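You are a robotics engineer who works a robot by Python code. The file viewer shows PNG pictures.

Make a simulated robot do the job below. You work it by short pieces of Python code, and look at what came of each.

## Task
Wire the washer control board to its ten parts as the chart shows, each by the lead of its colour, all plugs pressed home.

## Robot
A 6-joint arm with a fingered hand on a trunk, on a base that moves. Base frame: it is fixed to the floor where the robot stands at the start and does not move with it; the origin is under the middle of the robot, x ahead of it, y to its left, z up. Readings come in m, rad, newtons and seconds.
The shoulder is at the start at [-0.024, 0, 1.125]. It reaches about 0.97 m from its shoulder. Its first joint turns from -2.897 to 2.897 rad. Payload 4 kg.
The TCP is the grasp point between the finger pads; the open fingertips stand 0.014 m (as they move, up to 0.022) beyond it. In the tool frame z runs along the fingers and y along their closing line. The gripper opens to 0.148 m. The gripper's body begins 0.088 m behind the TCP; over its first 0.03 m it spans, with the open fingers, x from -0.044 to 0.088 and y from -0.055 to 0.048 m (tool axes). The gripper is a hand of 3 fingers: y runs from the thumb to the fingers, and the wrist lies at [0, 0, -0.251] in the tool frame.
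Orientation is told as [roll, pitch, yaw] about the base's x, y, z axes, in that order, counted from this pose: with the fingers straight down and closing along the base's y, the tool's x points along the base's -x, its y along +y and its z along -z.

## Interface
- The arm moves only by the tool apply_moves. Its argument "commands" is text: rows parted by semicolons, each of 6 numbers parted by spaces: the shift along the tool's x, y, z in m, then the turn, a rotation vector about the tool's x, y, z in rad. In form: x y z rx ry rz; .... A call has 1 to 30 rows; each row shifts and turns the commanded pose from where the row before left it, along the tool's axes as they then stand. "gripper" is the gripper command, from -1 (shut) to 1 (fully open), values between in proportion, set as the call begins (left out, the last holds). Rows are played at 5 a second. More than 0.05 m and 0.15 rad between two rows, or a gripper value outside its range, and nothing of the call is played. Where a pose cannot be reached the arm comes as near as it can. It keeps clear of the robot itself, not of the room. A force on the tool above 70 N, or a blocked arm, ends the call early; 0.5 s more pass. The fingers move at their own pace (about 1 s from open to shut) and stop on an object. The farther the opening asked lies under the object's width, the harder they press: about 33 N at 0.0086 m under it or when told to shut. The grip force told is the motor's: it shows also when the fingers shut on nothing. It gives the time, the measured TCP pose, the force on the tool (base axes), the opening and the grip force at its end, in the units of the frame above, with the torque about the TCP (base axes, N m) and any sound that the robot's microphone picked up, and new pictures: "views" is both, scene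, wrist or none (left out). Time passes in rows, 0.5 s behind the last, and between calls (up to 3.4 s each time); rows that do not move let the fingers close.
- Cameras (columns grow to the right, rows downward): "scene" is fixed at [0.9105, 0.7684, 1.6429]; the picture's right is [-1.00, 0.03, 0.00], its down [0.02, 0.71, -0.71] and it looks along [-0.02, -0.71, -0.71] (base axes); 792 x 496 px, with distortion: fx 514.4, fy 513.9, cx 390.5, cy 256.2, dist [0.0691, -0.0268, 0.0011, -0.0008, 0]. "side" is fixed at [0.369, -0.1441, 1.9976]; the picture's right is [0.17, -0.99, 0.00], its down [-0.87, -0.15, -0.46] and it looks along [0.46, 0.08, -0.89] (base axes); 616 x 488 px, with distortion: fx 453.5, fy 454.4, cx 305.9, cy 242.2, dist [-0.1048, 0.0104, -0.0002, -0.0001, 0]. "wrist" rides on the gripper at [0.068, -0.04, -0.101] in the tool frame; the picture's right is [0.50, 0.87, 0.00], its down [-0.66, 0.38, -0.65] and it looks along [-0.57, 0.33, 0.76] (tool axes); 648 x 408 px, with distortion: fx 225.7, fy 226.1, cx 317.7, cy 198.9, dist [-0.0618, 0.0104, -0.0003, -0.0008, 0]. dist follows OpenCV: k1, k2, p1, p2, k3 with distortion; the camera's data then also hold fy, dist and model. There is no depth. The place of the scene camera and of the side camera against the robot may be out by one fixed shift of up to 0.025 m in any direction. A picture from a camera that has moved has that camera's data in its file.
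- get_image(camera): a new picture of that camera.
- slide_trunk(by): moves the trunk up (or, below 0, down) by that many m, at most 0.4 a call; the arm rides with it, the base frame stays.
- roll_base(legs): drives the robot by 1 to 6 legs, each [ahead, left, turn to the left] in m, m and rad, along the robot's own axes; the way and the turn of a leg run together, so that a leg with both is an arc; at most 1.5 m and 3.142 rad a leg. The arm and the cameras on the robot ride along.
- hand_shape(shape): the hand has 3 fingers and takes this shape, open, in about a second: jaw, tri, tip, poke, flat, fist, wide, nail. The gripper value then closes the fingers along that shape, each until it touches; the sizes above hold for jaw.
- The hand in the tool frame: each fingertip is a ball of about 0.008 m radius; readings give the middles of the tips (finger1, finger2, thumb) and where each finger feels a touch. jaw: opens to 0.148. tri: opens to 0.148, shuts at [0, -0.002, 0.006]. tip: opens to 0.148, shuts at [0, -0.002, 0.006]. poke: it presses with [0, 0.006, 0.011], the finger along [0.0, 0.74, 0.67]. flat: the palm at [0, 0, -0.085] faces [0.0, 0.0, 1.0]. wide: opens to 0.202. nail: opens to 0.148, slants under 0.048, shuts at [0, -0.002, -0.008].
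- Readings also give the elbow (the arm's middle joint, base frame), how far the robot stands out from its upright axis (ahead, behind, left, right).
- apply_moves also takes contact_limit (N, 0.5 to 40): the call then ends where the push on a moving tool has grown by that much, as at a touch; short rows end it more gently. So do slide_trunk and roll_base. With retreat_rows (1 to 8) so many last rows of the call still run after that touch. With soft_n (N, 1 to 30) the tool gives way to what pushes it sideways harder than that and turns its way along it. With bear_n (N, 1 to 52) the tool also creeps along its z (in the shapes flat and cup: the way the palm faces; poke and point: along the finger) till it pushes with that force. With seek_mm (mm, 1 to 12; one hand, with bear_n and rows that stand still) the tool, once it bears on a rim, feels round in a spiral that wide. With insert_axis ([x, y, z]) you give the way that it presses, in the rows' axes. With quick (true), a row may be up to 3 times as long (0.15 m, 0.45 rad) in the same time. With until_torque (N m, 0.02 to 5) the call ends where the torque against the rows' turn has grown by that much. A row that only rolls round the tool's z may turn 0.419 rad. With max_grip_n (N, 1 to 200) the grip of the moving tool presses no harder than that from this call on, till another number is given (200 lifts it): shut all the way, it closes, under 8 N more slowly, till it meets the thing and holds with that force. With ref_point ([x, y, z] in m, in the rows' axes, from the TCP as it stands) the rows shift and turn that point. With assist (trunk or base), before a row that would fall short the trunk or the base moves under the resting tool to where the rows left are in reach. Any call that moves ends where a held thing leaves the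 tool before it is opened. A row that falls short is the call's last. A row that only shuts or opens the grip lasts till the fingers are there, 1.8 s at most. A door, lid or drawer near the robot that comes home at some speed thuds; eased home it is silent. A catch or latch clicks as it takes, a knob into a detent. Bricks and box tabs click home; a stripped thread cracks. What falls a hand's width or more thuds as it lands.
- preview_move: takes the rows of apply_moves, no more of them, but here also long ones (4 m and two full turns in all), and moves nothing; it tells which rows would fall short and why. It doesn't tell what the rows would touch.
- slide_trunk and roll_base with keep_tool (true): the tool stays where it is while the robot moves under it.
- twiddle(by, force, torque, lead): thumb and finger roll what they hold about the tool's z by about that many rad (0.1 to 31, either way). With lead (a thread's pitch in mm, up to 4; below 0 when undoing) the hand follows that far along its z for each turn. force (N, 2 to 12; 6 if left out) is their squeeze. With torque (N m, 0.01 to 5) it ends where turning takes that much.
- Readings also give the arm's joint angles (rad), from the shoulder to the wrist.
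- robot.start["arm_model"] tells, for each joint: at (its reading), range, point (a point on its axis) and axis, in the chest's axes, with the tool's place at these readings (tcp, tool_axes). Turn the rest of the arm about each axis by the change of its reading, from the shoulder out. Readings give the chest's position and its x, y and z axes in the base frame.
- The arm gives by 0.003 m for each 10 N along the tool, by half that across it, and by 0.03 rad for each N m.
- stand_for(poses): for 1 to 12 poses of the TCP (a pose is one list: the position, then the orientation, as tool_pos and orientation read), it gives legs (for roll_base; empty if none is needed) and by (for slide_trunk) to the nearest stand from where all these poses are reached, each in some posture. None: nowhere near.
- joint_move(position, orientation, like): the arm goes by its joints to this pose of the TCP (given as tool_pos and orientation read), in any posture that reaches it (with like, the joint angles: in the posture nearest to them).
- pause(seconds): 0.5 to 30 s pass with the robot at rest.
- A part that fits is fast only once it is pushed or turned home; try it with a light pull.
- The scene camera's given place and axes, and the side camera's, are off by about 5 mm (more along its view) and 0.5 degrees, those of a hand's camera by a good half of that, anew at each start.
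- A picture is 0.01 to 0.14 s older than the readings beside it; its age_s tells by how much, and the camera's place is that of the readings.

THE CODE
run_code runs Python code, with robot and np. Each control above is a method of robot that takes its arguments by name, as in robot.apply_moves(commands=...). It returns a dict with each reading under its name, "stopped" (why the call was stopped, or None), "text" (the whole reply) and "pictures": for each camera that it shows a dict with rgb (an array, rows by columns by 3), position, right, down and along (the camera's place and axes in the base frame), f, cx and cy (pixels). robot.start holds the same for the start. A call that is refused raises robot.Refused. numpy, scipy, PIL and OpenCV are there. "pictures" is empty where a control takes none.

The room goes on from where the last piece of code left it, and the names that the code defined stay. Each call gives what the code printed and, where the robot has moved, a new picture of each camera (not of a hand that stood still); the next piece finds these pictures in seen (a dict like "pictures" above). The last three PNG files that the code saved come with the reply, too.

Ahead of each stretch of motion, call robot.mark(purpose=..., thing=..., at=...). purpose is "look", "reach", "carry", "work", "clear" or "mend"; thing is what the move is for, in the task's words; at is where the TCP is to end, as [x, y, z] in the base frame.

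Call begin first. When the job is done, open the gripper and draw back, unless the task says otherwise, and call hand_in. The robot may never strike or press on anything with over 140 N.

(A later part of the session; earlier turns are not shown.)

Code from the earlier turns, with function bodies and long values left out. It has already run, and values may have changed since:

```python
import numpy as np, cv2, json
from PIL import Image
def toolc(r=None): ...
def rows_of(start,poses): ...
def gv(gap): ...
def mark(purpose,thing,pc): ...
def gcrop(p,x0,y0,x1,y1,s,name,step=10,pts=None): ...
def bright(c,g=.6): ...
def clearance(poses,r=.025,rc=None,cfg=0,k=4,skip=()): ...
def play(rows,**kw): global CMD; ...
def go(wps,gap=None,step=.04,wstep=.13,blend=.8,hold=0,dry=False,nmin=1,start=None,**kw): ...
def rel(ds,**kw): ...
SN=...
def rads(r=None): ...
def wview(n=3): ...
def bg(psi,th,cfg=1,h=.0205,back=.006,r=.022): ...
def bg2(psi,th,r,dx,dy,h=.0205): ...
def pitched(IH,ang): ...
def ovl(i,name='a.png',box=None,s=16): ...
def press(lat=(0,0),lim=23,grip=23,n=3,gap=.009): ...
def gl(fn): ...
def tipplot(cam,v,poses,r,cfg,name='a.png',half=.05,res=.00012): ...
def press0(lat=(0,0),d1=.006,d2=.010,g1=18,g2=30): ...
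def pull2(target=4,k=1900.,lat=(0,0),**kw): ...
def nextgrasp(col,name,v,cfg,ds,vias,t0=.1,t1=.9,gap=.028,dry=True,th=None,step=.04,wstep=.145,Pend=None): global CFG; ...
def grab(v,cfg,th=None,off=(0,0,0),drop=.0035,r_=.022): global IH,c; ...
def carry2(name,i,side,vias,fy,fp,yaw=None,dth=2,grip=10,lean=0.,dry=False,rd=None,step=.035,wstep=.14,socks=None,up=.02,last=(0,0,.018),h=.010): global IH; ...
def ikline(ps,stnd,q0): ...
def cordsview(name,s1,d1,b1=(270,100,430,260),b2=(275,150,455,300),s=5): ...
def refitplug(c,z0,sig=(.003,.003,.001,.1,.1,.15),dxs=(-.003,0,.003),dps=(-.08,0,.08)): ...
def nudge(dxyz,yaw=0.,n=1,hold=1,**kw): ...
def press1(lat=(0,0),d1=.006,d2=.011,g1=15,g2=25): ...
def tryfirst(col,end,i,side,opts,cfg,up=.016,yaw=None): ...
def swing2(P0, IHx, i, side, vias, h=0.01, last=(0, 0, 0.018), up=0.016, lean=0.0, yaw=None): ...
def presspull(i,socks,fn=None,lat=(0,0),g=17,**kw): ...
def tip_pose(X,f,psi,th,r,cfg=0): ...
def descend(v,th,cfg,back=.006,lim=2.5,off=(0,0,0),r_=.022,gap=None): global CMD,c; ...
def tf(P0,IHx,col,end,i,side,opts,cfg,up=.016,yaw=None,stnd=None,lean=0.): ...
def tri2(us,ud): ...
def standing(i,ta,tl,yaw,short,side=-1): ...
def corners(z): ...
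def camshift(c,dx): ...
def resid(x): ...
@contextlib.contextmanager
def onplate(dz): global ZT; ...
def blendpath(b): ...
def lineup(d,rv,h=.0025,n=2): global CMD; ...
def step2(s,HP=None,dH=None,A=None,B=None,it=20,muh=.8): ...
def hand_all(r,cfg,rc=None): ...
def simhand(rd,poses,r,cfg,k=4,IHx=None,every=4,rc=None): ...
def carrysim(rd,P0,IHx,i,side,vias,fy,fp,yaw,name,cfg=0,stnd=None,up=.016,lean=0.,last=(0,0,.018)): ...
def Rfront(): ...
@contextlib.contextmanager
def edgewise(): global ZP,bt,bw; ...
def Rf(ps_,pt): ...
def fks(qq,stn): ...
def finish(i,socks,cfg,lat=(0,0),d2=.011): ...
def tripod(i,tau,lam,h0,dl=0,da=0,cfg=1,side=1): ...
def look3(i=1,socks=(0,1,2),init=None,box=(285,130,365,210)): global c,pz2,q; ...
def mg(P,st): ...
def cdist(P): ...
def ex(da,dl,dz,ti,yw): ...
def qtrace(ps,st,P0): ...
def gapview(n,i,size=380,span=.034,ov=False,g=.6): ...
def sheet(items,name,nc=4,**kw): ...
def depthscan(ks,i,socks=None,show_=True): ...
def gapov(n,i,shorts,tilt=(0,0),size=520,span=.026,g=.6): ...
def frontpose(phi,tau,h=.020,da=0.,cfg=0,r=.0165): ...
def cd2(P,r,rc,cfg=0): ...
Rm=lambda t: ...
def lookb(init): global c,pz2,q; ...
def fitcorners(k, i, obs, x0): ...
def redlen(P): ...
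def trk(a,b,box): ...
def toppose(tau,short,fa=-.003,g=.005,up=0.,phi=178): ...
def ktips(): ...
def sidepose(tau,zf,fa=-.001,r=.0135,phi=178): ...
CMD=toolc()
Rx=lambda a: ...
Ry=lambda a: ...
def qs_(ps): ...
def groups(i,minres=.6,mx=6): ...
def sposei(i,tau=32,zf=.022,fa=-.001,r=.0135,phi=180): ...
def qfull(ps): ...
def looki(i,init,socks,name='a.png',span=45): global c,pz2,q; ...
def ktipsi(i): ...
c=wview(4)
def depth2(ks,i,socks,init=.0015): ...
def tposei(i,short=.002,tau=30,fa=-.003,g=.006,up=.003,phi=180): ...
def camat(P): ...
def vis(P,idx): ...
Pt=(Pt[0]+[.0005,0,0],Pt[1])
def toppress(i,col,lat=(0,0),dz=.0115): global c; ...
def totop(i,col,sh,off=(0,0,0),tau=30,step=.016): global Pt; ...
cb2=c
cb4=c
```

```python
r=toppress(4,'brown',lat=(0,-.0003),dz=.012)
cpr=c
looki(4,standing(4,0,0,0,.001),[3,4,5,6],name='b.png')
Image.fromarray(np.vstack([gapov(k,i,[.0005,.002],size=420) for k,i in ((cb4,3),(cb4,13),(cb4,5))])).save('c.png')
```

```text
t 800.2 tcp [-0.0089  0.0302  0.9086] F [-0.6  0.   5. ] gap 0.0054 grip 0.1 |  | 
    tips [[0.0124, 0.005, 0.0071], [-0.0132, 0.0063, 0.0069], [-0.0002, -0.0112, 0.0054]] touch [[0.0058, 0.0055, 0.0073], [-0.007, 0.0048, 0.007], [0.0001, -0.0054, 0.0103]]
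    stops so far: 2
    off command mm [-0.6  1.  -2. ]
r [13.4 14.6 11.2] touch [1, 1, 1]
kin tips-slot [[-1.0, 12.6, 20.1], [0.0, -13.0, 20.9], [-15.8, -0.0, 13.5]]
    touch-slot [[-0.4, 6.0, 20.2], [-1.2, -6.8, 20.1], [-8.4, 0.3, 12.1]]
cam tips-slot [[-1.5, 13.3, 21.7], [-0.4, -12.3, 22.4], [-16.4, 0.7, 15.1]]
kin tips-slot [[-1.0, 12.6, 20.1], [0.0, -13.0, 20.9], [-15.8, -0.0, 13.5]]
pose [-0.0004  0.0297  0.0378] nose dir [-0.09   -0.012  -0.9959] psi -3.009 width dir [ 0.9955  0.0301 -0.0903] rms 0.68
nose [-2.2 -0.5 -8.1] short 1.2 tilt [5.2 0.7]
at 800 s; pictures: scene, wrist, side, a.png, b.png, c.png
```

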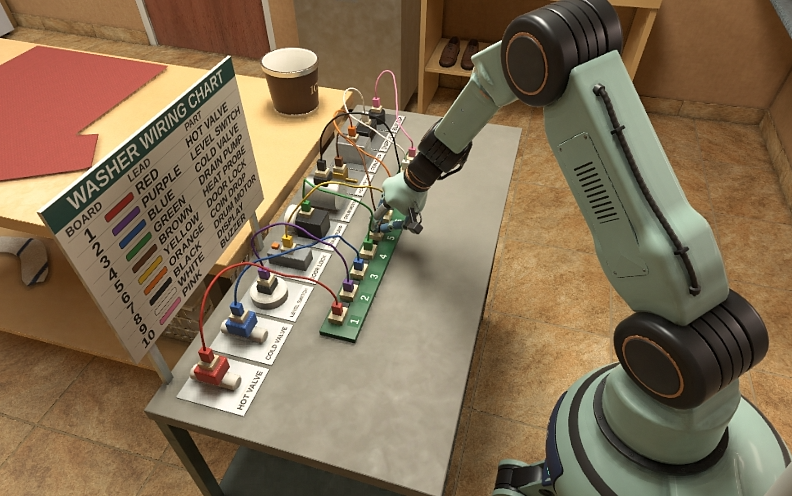

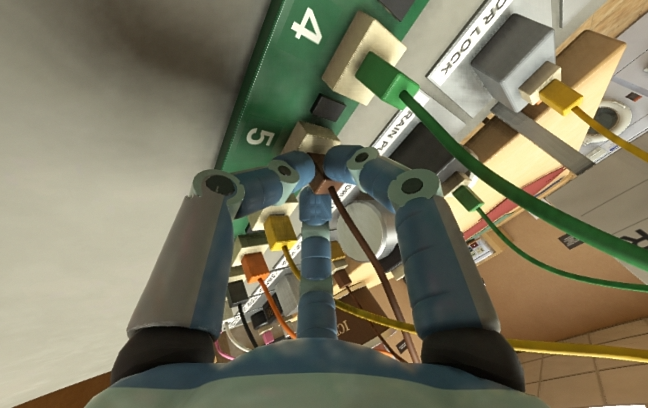

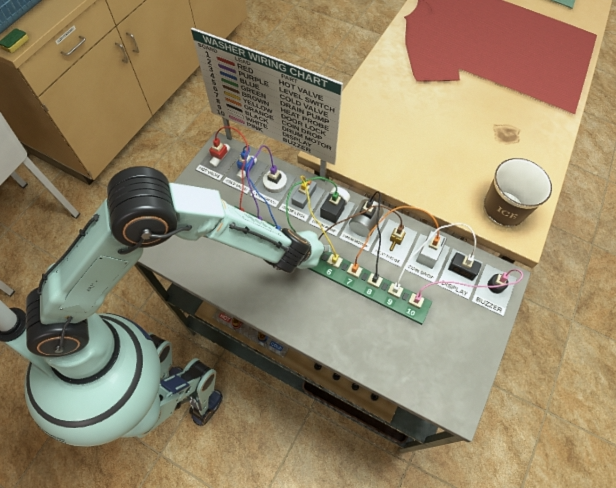

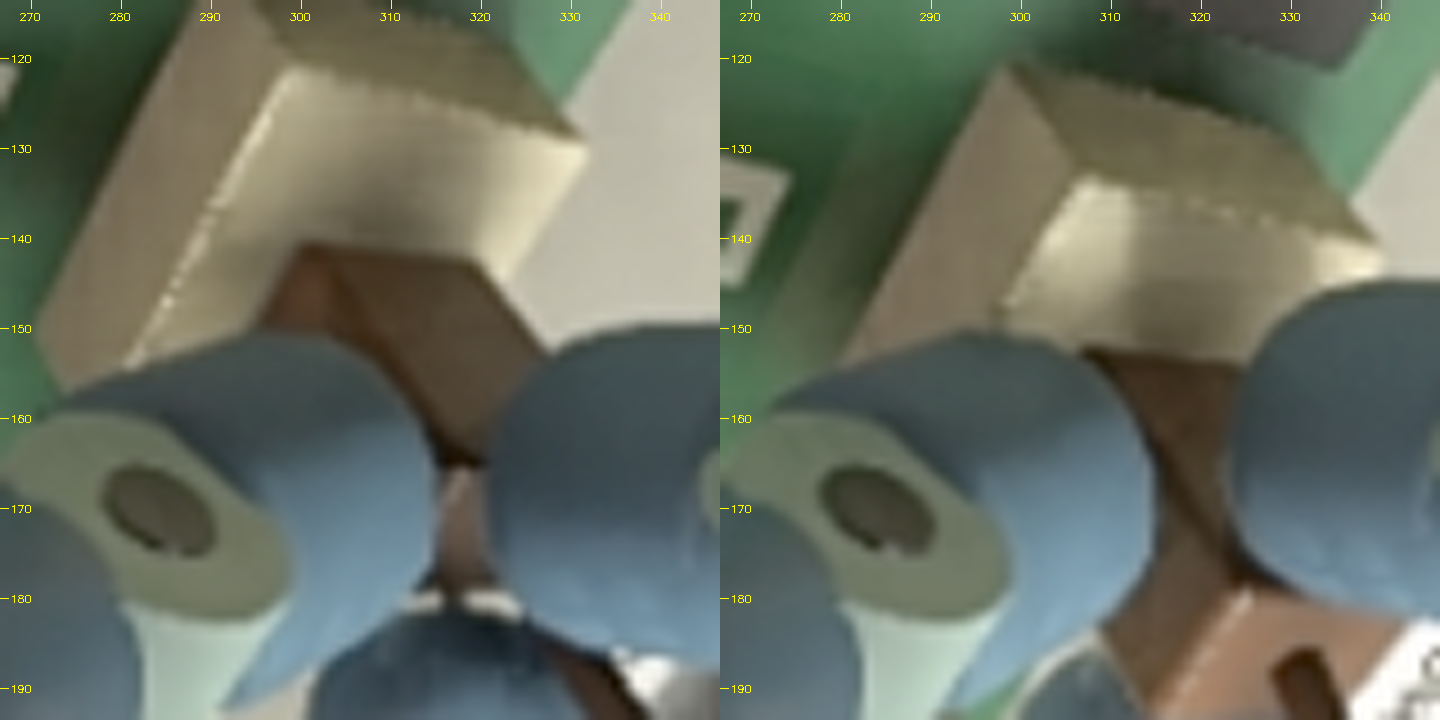

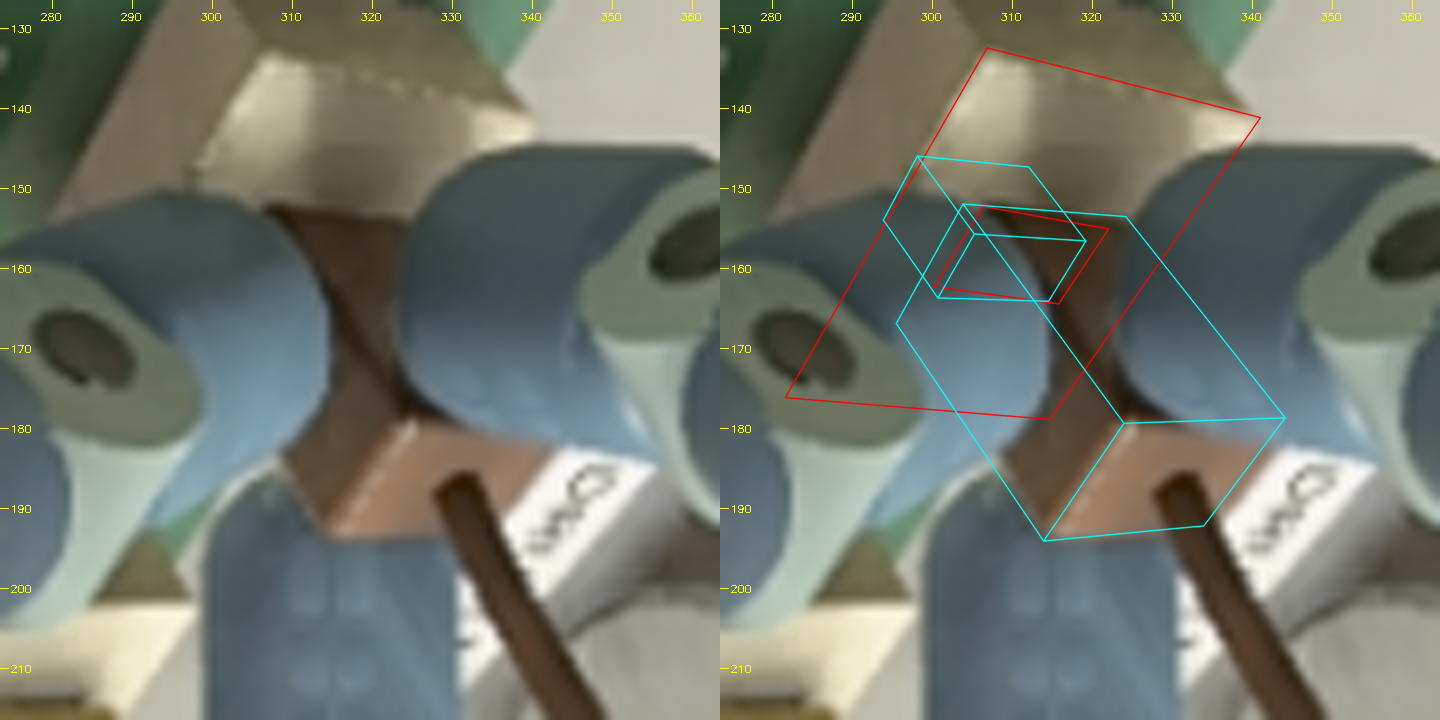

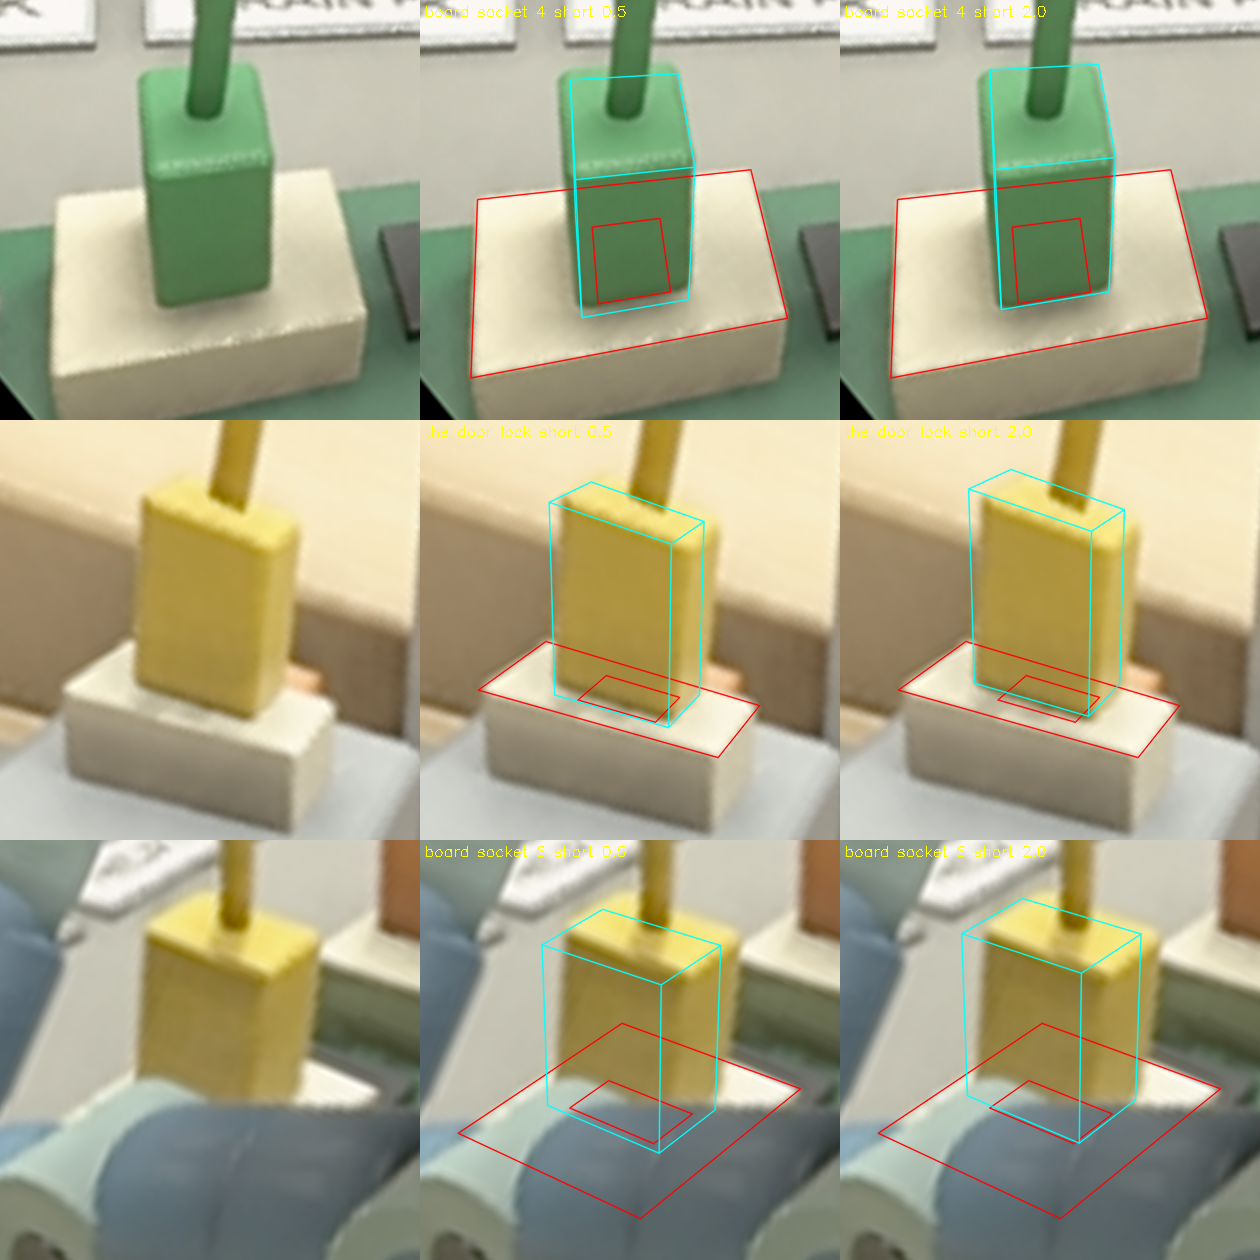

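```python
Pg=sposei(5,30,zf=.0215,fa=-.0025);Pg=(Pg[0]+[.0005,-.0003,0],Pg[1]);p0,R0=CMD
mark('reach','yellow plug at board socket 6, to press it fully home',Pg[0])
W=[(np.array([-.036,.029,.919]),R0),(np.array([-.046,0,.923]),R0),(np.array([-.038,Pg[0][1]+.001,.918]),Pg[1]),Pg]
ps=go(W,step=.012,wstep=.07,blend=.6,dry=True);print(clearance(ps,r=.020,k=5))
r=play([np.zeros(6)]*2+rows_of(CMD,ps)+[np.zeros(6)],gripper=gv(.025));print(rads())
looki(5,standing(5,-5,1,0,.003),[4,5,6,7]);cb5=c
for i,so_ in ((6,[5,6,7]),(7,[6,7,8]),(8,[7,8,9]),(14,[14,15]),(16,[15,16,17]),(19,[17,18,19])):
    try: _=depth2([c],i,so_)
    except Exception as e: print(i,'-',str(e)[:40])
```

```text
11 rows margin 0.68 reach 0.544 jump 0.04
[((-0.5, 0, 20), 'cord yellow'), ((2.9, 0, 0), 'plug4'), ((3.0, 10, 0), 'plug5'), ((5.5, 10, 24), 'sock5'), ((6.7, 0, 8), 'cord green')]
t 803.6 tcp [-0.0108 -0.0304  0.906 ] F [-0.8 -0.2 -0.9] gap 0.0251 grip 0.1 |  | 
    stops so far: 2
    off command mm [ 0.  -0.1 -2.2]
r [20.3 20.8 20.4] touch []
cam tips-slot [[-0.5, 19.5, 21.5], [-1.0, -16.8, 21.9], [-26.3, 2.5, 6.0]]
kin tips-slot [[0.5, 17.4, 21.1], [-0.1, -18.9, 21.5], [-25.4, 0.4, 5.6]]
pose [-0.0017 -0.0299  0.0404] nose dir [ 0.1099  0.019  -0.9938] psi 0.171 width dir [0.9937 0.0208 0.1103] rms 0.65
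nose [ 0.6  0.5 -5.5] short 3.9 tilt [-6.3 -1.1]
board socket 7   nose [ 0.  -0.9] short 0.8 tilt [1.1 3.2]
board socket 8   nose [-0.2 -1.8] short 1.1 tilt [0.8 4.8]
board socket 9   nose [ 1.7 -1.7] short 1.4 tilt [-0.3  6. ]
the drain pump   nose [-0.1  0.5] short 0.7 tilt [-0.2 -1.6]
the heat probe   nose [-1.8 -0.6] short 1.1 tilt [ 1.4 -3.2]
the buzzer       nose [-1.8 -0. ] short 2.8 tilt [ 2.6 -1.2]
at 804 s; pictures: scene, wrist, side, a.png
```

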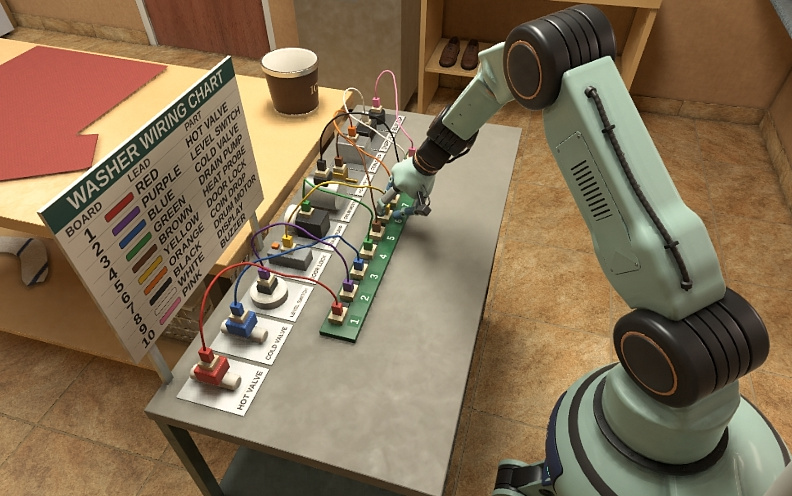

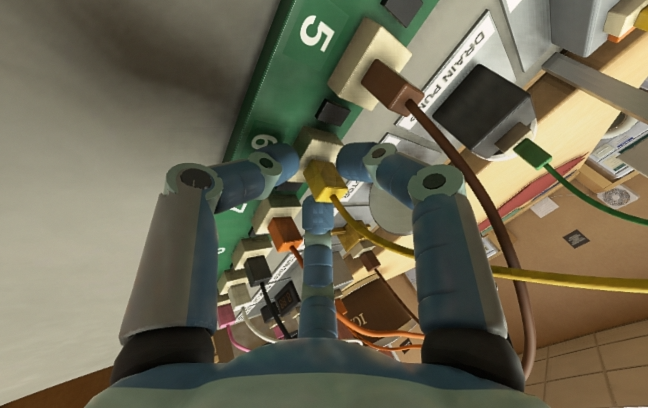

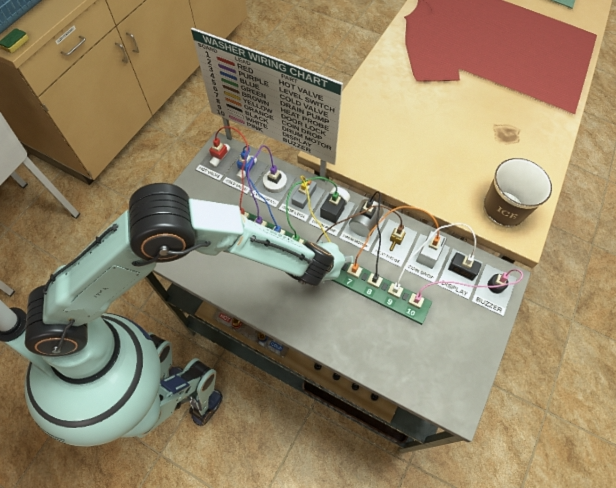

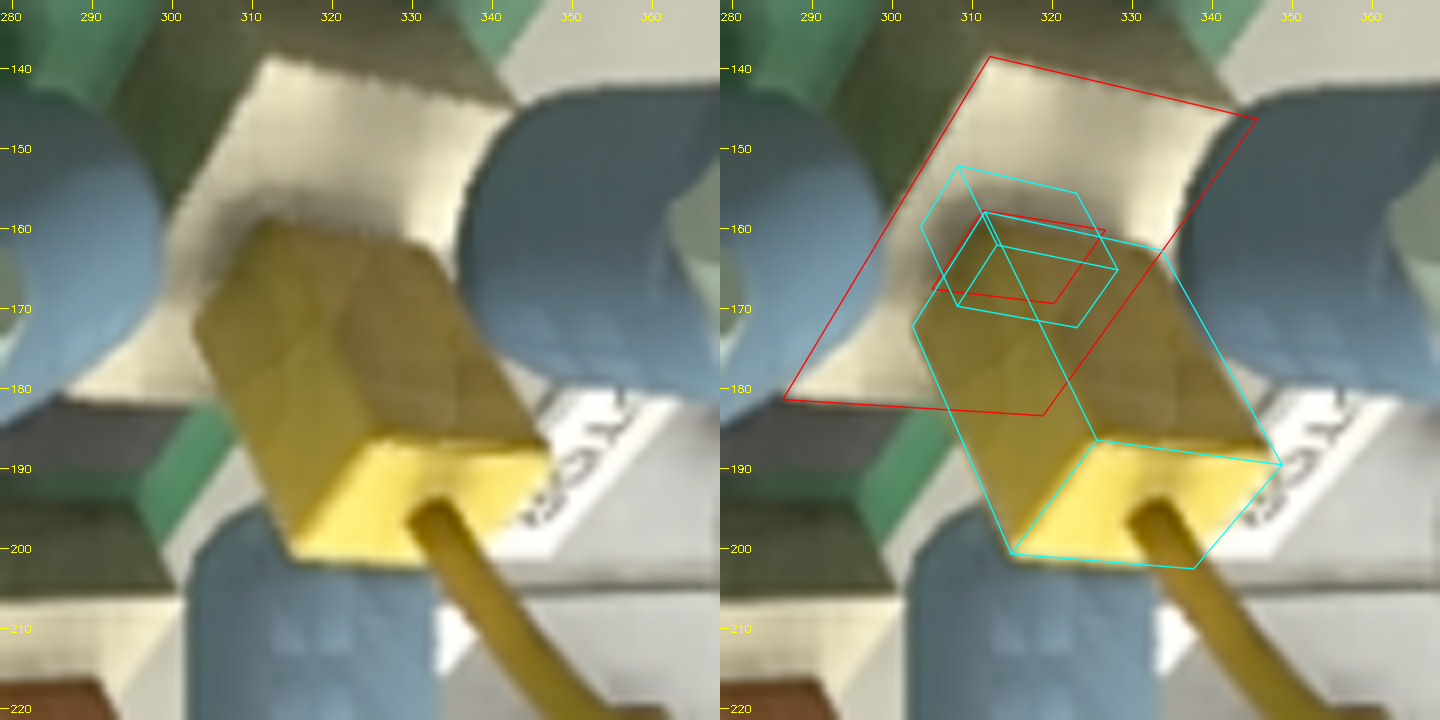

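```python
mark('work','yellow plug: press it fully home in board socket 6',toolc()[0]-[0,0,.003])
r=rel([[.001,-.001,.001]]+[[0,0,0]]*4,gripper=gv(.004),max_grip_n=22);print(rads());ktipsi(5);c0=wview(4)
```

```text
t 805.7 tcp [-0.0093 -0.0308  0.9062] F [0.2 0.2 0.1] gap 0.0131 grip 21.7 |  | 
    tips [[0.0118, 0.005, 0.0053], [-0.011, 0.0042, 0.0058], [0.0006, -0.009, 0.0033]] touch [[0.0068, 0.0052, 0.0053], [-0.0066, 0.0041, 0.0038], [-0.0001, -0.0046, 0.0061]]
    stops so far: 2
    off command mm [ 0.5  0.5 -3. ]
r [12.8 11.8  9. ] touch [1, 1, 1]
kin tips-slot [[-2.3, 11.0, 19.3], [-2.8, -11.8, 18.4], [-15.5, -0.1, 14.0]]
    touch-slot [[-2.2, 6.0, 19.3], [-3.9, -7.4, 20.1], [-10.3, -0.8, 13.8]]
at 806 s; pictures: scene, wrist, side
```

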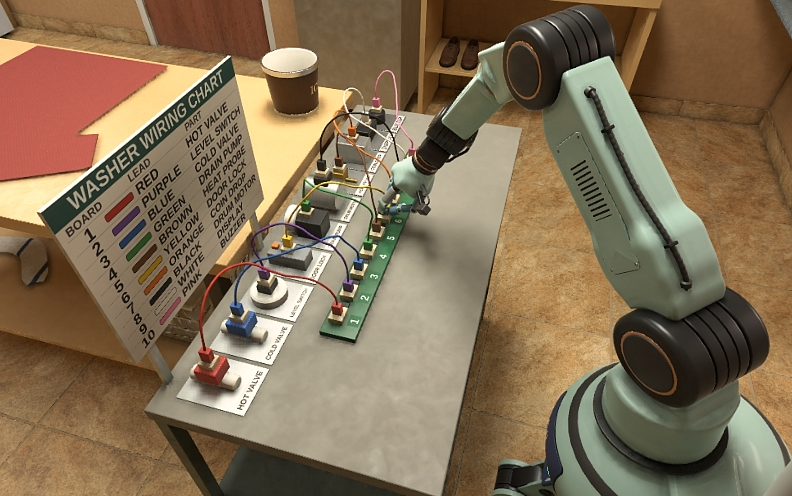

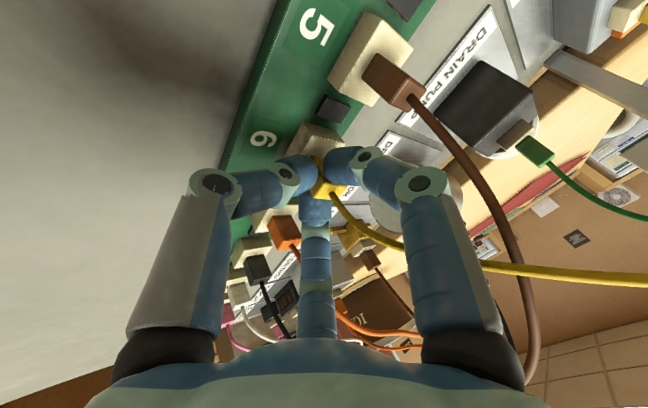

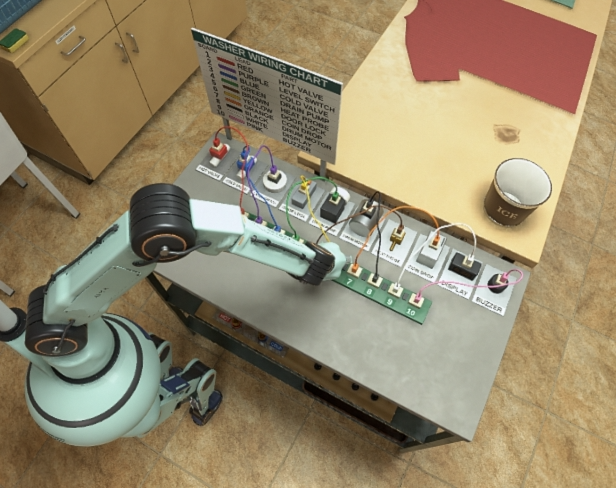

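```python
r=rel([[.0005,0,-.0035],[.0005,0,-.0035],[0,0,-.0035],[0,0,0],[0,0,0]],contact_limit=26);print(rads());ktipsi(5)
c=wview(4);box=(280,122,365,207)
try: print('socket',trk(c0,c,(296,126,345,152)),'plug top',trk(c0,c,(318,184,345,201)))
except Exception as e: print(e)
Image.fromarray(np.hstack([gcrop(dict(x,rgb=bright(x,.8)),*box,8,None,10) for x in(c0,c)])).save('a.png')
```

```text
t 806.9 tcp [-0.0099 -0.0314  0.9033] F [-3.8  2.7 10. ] gap 0.0127 grip 21.6 |  | 
    tips [[0.0131, 0.0054, 0.005], [-0.0108, 0.0054, 0.0052], [-0.0007, -0.0074, 0.0032]] touch [[0.0073, 0.0061, 0.0047], [-0.0066, 0.0051, 0.0046], [-0.0005, -0.003, 0.0048]]
    stops so far: 2
    off command mm [-1.1 -0.1  4.6]
r [14.2 12.1  7.4] touch [1, 1, 1]
kin tips-slot [[-2.8, 11.7, 16.8], [-2.7, -12.2, 16.7], [-14.7, -2.1, 12.0]]
    touch-slot [[-2.3, 5.9, 17.5], [-3.2, -8.0, 17.1], [-10.1, -1.9, 12.8]]
socket [2.63 1.21 0.92] plug top [2.38 2.32 0.96]
at 807 s; pictures: scene, wrist, side, a.png
```

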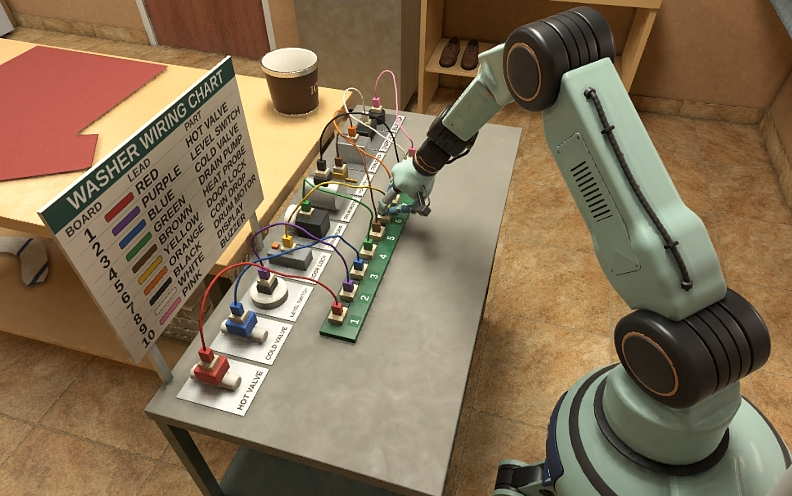

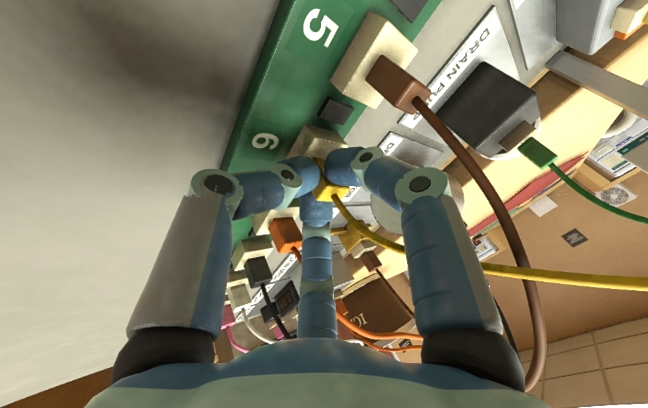

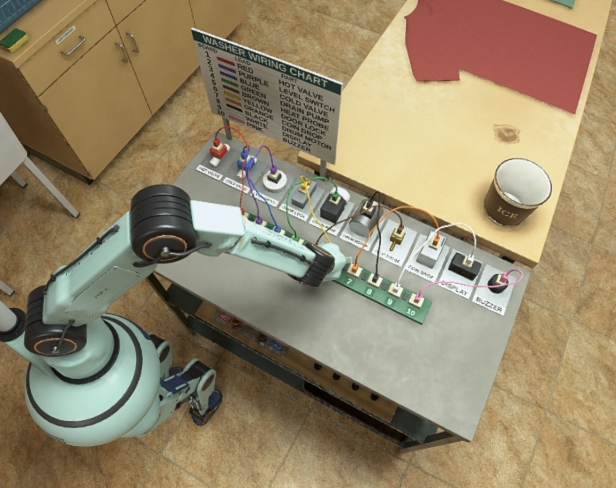

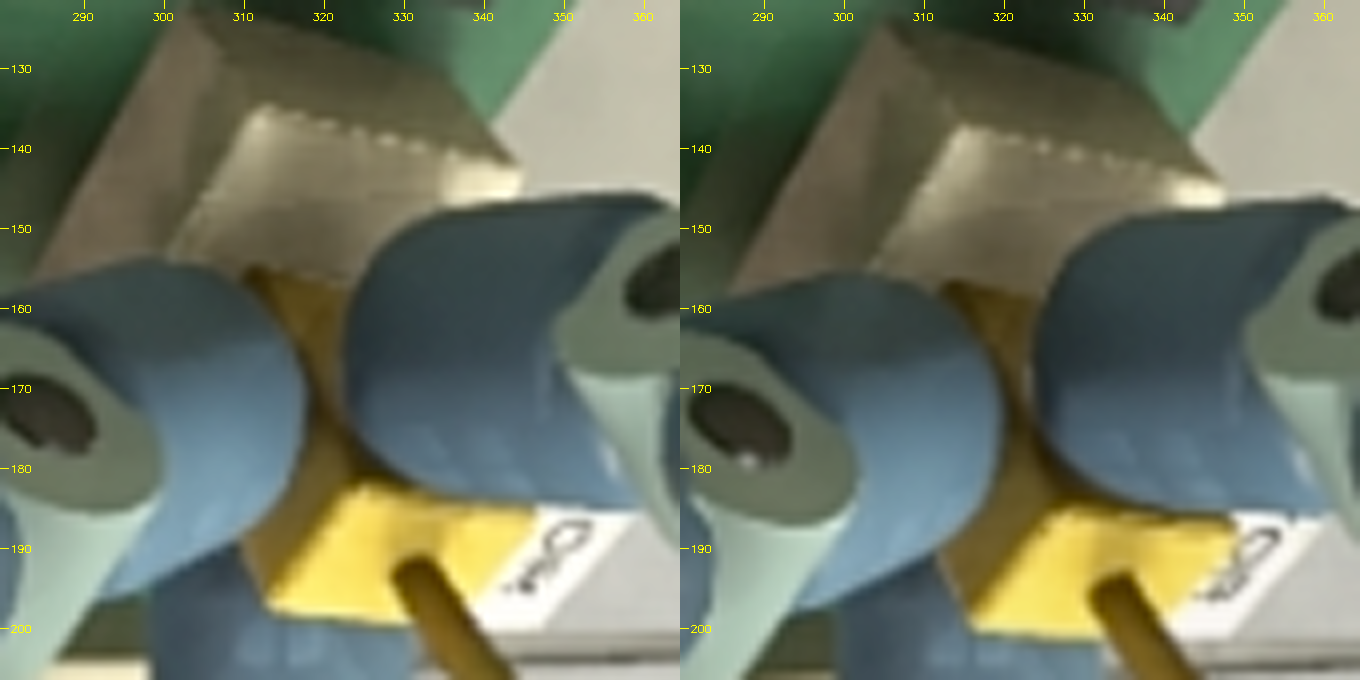

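```python
c1_=c
r=rel([[0,.001,-.003],[0,0,-.002],[0,0,0],[0,0,0]],contact_limit=16);print(rads());ktipsi(5)
c=wview(4)
try: print('socket',trk(c1_,c,(299,128,348,153)),'plug top',trk(c1_,c,(320,186,347,203)))
except Exception as e: print(e)
Image.fromarray(np.hstack([gcrop(dict(x,rgb=bright(x,.8)),*box,8,None,10) for x in(c1_,c)])).save('a.png')
```

```text
t 807.9 tcp [-0.0086 -0.03    0.9012] F [-3.8 -0.4 13.9] gap 0.0132 grip 21.9 |  | 
    tips [[0.012, 0.0075, 0.0049], [-0.0108, 0.0054, 0.0052], [-0.0002, -0.006, 0.0016]] touch [[0.0072, 0.0068, 0.0054], [-0.0056, 0.0048, 0.0048], [-0.0002, -0.0023, 0.0038]]
    stops so far: 2
    off command mm [0.2 0.3 7.5]
r [14.2 12.1  6. ] touch [1, 1, 1]
kin tips-slot [[0.3, 12.0, 15.9], [-1.4, -10.8, 14.6], [-13.0, -0.2, 11.9]]
    touch-slot [[-0.0, 7.2, 15.1], [-2.1, -5.6, 14.7], [-8.7, -0.2, 11.9]]
socket [1.07 2.03 0.79] plug top [4.61 1.9  0.93]
at 808 s; pictures: scene, wrist, side, a.png
```

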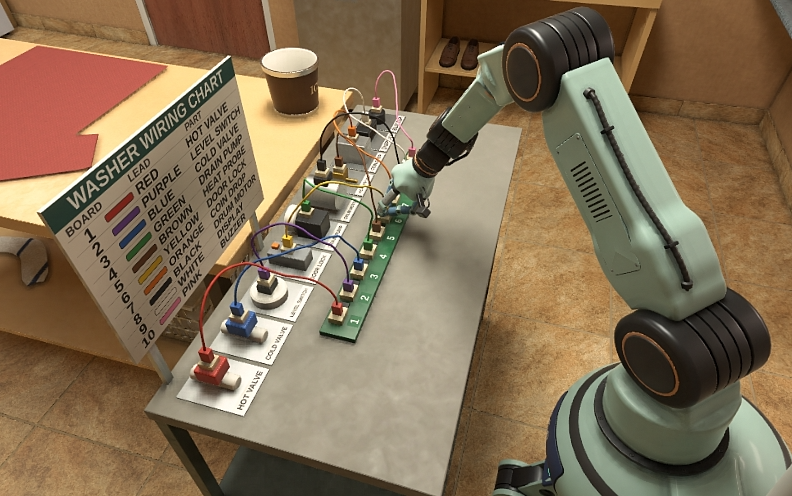

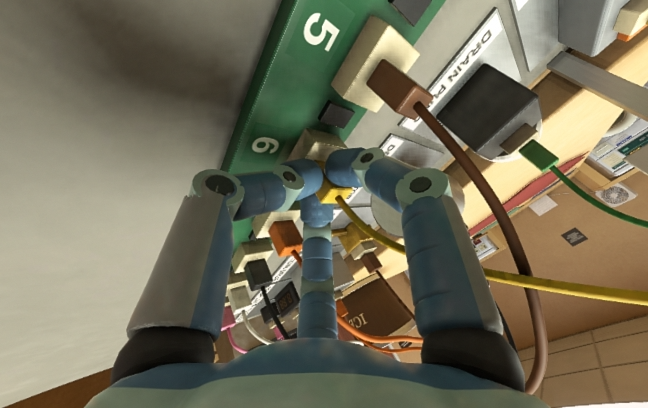

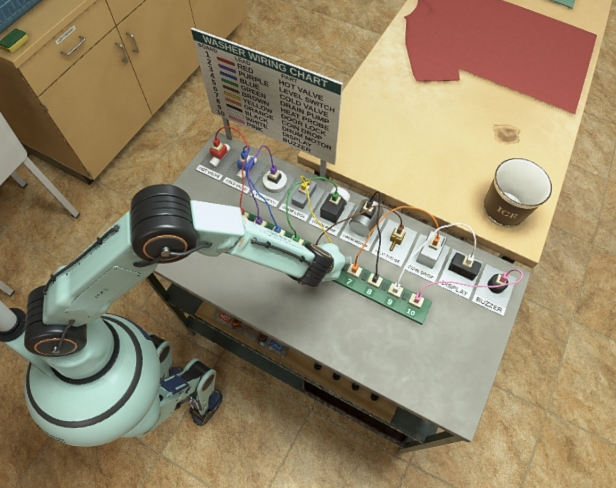

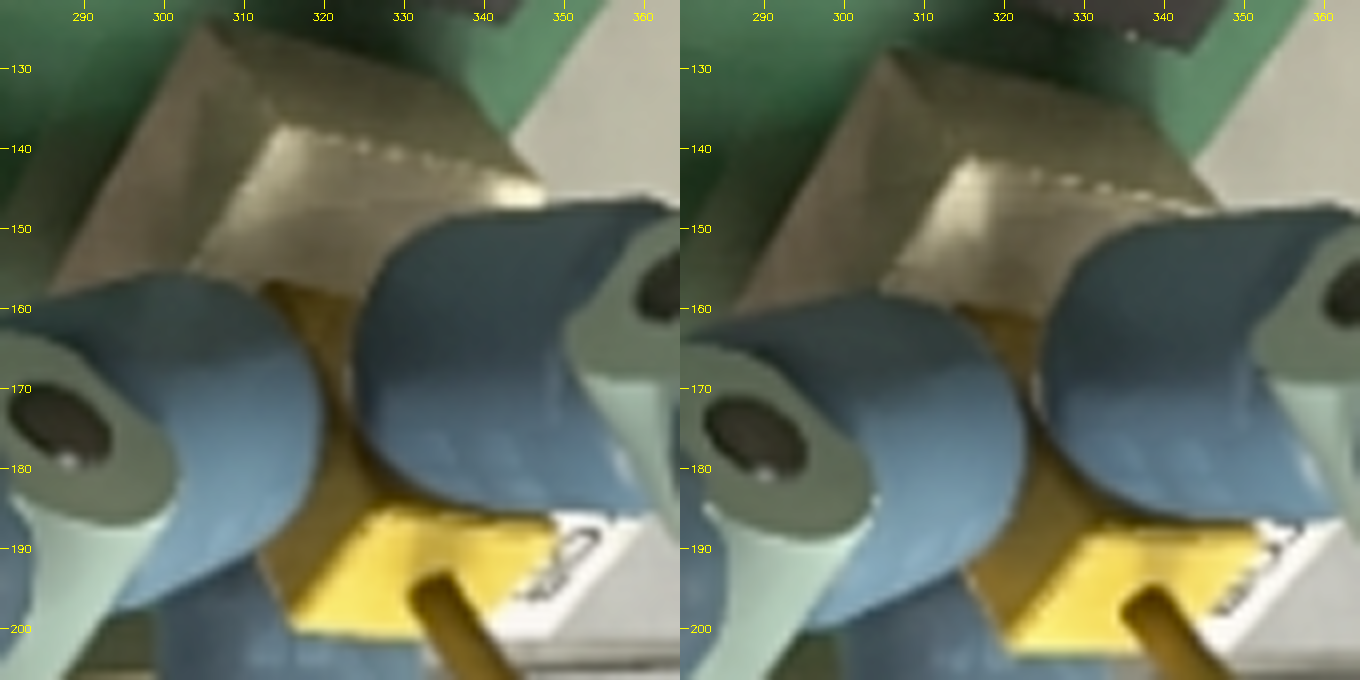

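```python
c1_=c
r=rel([[-.0005,0,-.002],[0,0,-.002],[0,0,0],[0,0,0]],contact_limit=14);print(rads());ktipsi(5)
looki(5,standing(5,0,0,0,.001),[4,5,6,7],name='b.png')
Image.fromarray(np.hstack([gcrop(dict(x,rgb=bright(x,.8)),*box,8,None,10) for x in(c1_,c)])).save('a.png')
```

```text
t 808.9 tcp [-0.011  -0.0313  0.897 ] F [-6.1 -1.1 15. ] gap 0.0133 grip 22.6 |  | 
    tips [[0.0116, 0.0046, 0.0034], [-0.0105, 0.004, 0.0043], [-0.0003, -0.0034, 0.0007]] touch [[0.0067, 0.0049, 0.0035], [-0.007, 0.003, 0.0054], [0.0001, 0.0006, 0.003]]
    stops so far: 2
    off command mm [-1.7 -1.   7.3]
r [12.5 11.2  3.4] touch [1, 1, 1]
kin tips-slot [[-5.3, 10.2, 11.5], [-5.4, -11.9, 10.5], [-13.6, -1.7, 9.8]]
    touch-slot [[-5.0, 5.3, 11.6], [-5.7, -8.4, 9.1], [-9.0, -1.3, 9.9]]
cam tips-slot [[-5.7, 11.4, 13.1], [-5.7, -10.7, 12.0], [-13.9, -0.5, 11.4]]
kin tips-slot [[-5.3, 10.2, 11.5], [-5.4, -11.9, 10.5], [-13.6, -1.7, 9.8]]
pose [-0.0001 -0.0302  0.0382] nose dir [ 0.0204 -0.0332 -0.9992] psi -1.021 width dir [0.9986 0.0488 0.0187] rms 0.56
nose [ 0.3 -0.8 -7.8] short 1.5 tilt [-1.2  1.9]
at 809 s; pictures: scene, wrist, side, b.png, a.png
```

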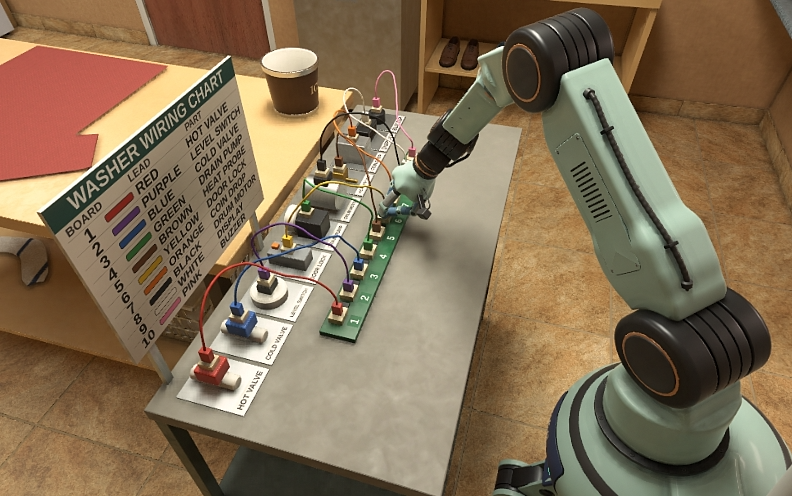

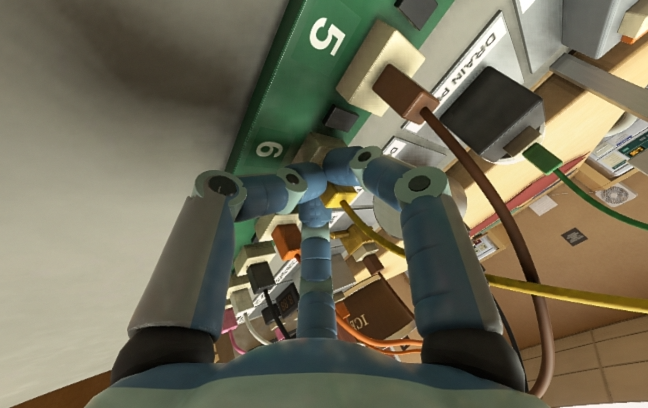

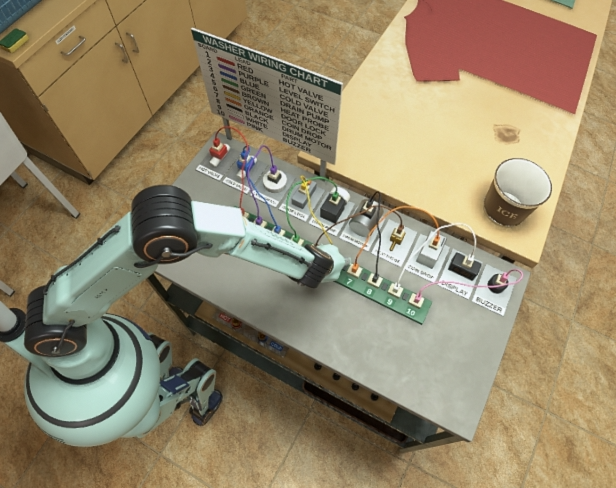

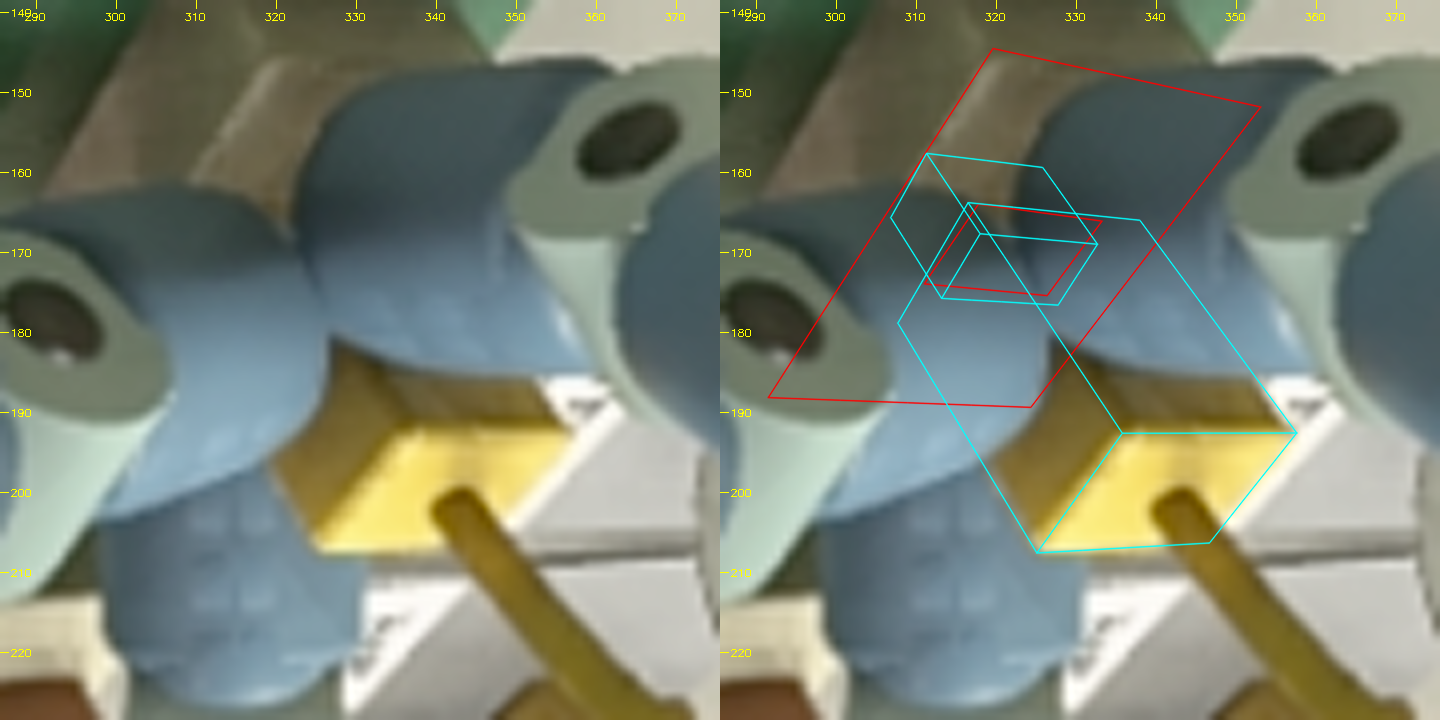

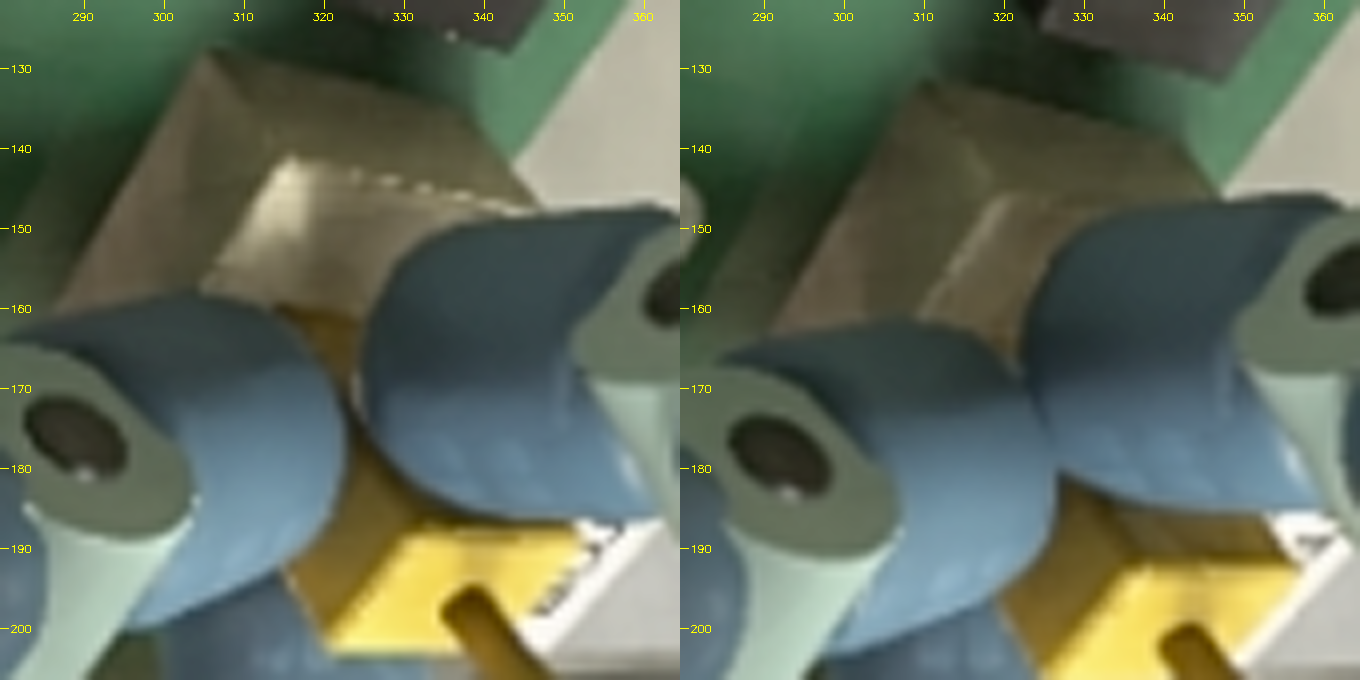

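```python
Pg=sposei(5,30,zf=.0205,fa=-.001);Pg=(Pg[0]+[.0005,-.001,-.0005],Pg[1])
mark('reach','yellow plug at board socket 6, for a check pull',Pg[0])
d_=Pg[0]-CMD[0];print(d_)
r=rel([[-.001,0,.0035],[0,0,.0035]]+[(d_-[-.001,0,.007])/2]*2+[[0,0,0]]*3,gripper=gv(.022),max_grip_n=200);print(rads())
looki(5,standing(5,0,0,0,.0012),[4,5,6,7]);cy1=c
```

```text
[ 0.     -0.0007  0.017 ]
t 811.4 tcp [-0.0099 -0.0304  0.9046] F [ 0.2  0.3 -0.2] gap 0.0212 grip 0.0 |  | 
    stops so far: 2
    off command mm [-0.5  0.6 -2.1]
r [18.7 19.1 17.9] touch []
cam tips-slot [[0.2, 16.6, 20.7], [-0.9, -16.3, 20.9], [-24.0, 0.9, 7.3]]
kin tips-slot [[2.0, 15.6, 18.6], [0.9, -17.3, 19.0], [-22.2, -0.1, 5.3]]
pose [-0.0002 -0.0301  0.0377] nose dir [ 0.0069 -0.0068 -1.    ] psi -0.780 width dir [0.9999 0.0117 0.0068] rms 0.60
nose [-0.1 -0.3 -8.3] short 1.0 tilt [-0.4  0.4]
at 811 s; pictures: scene, wrist, side, a.png
```

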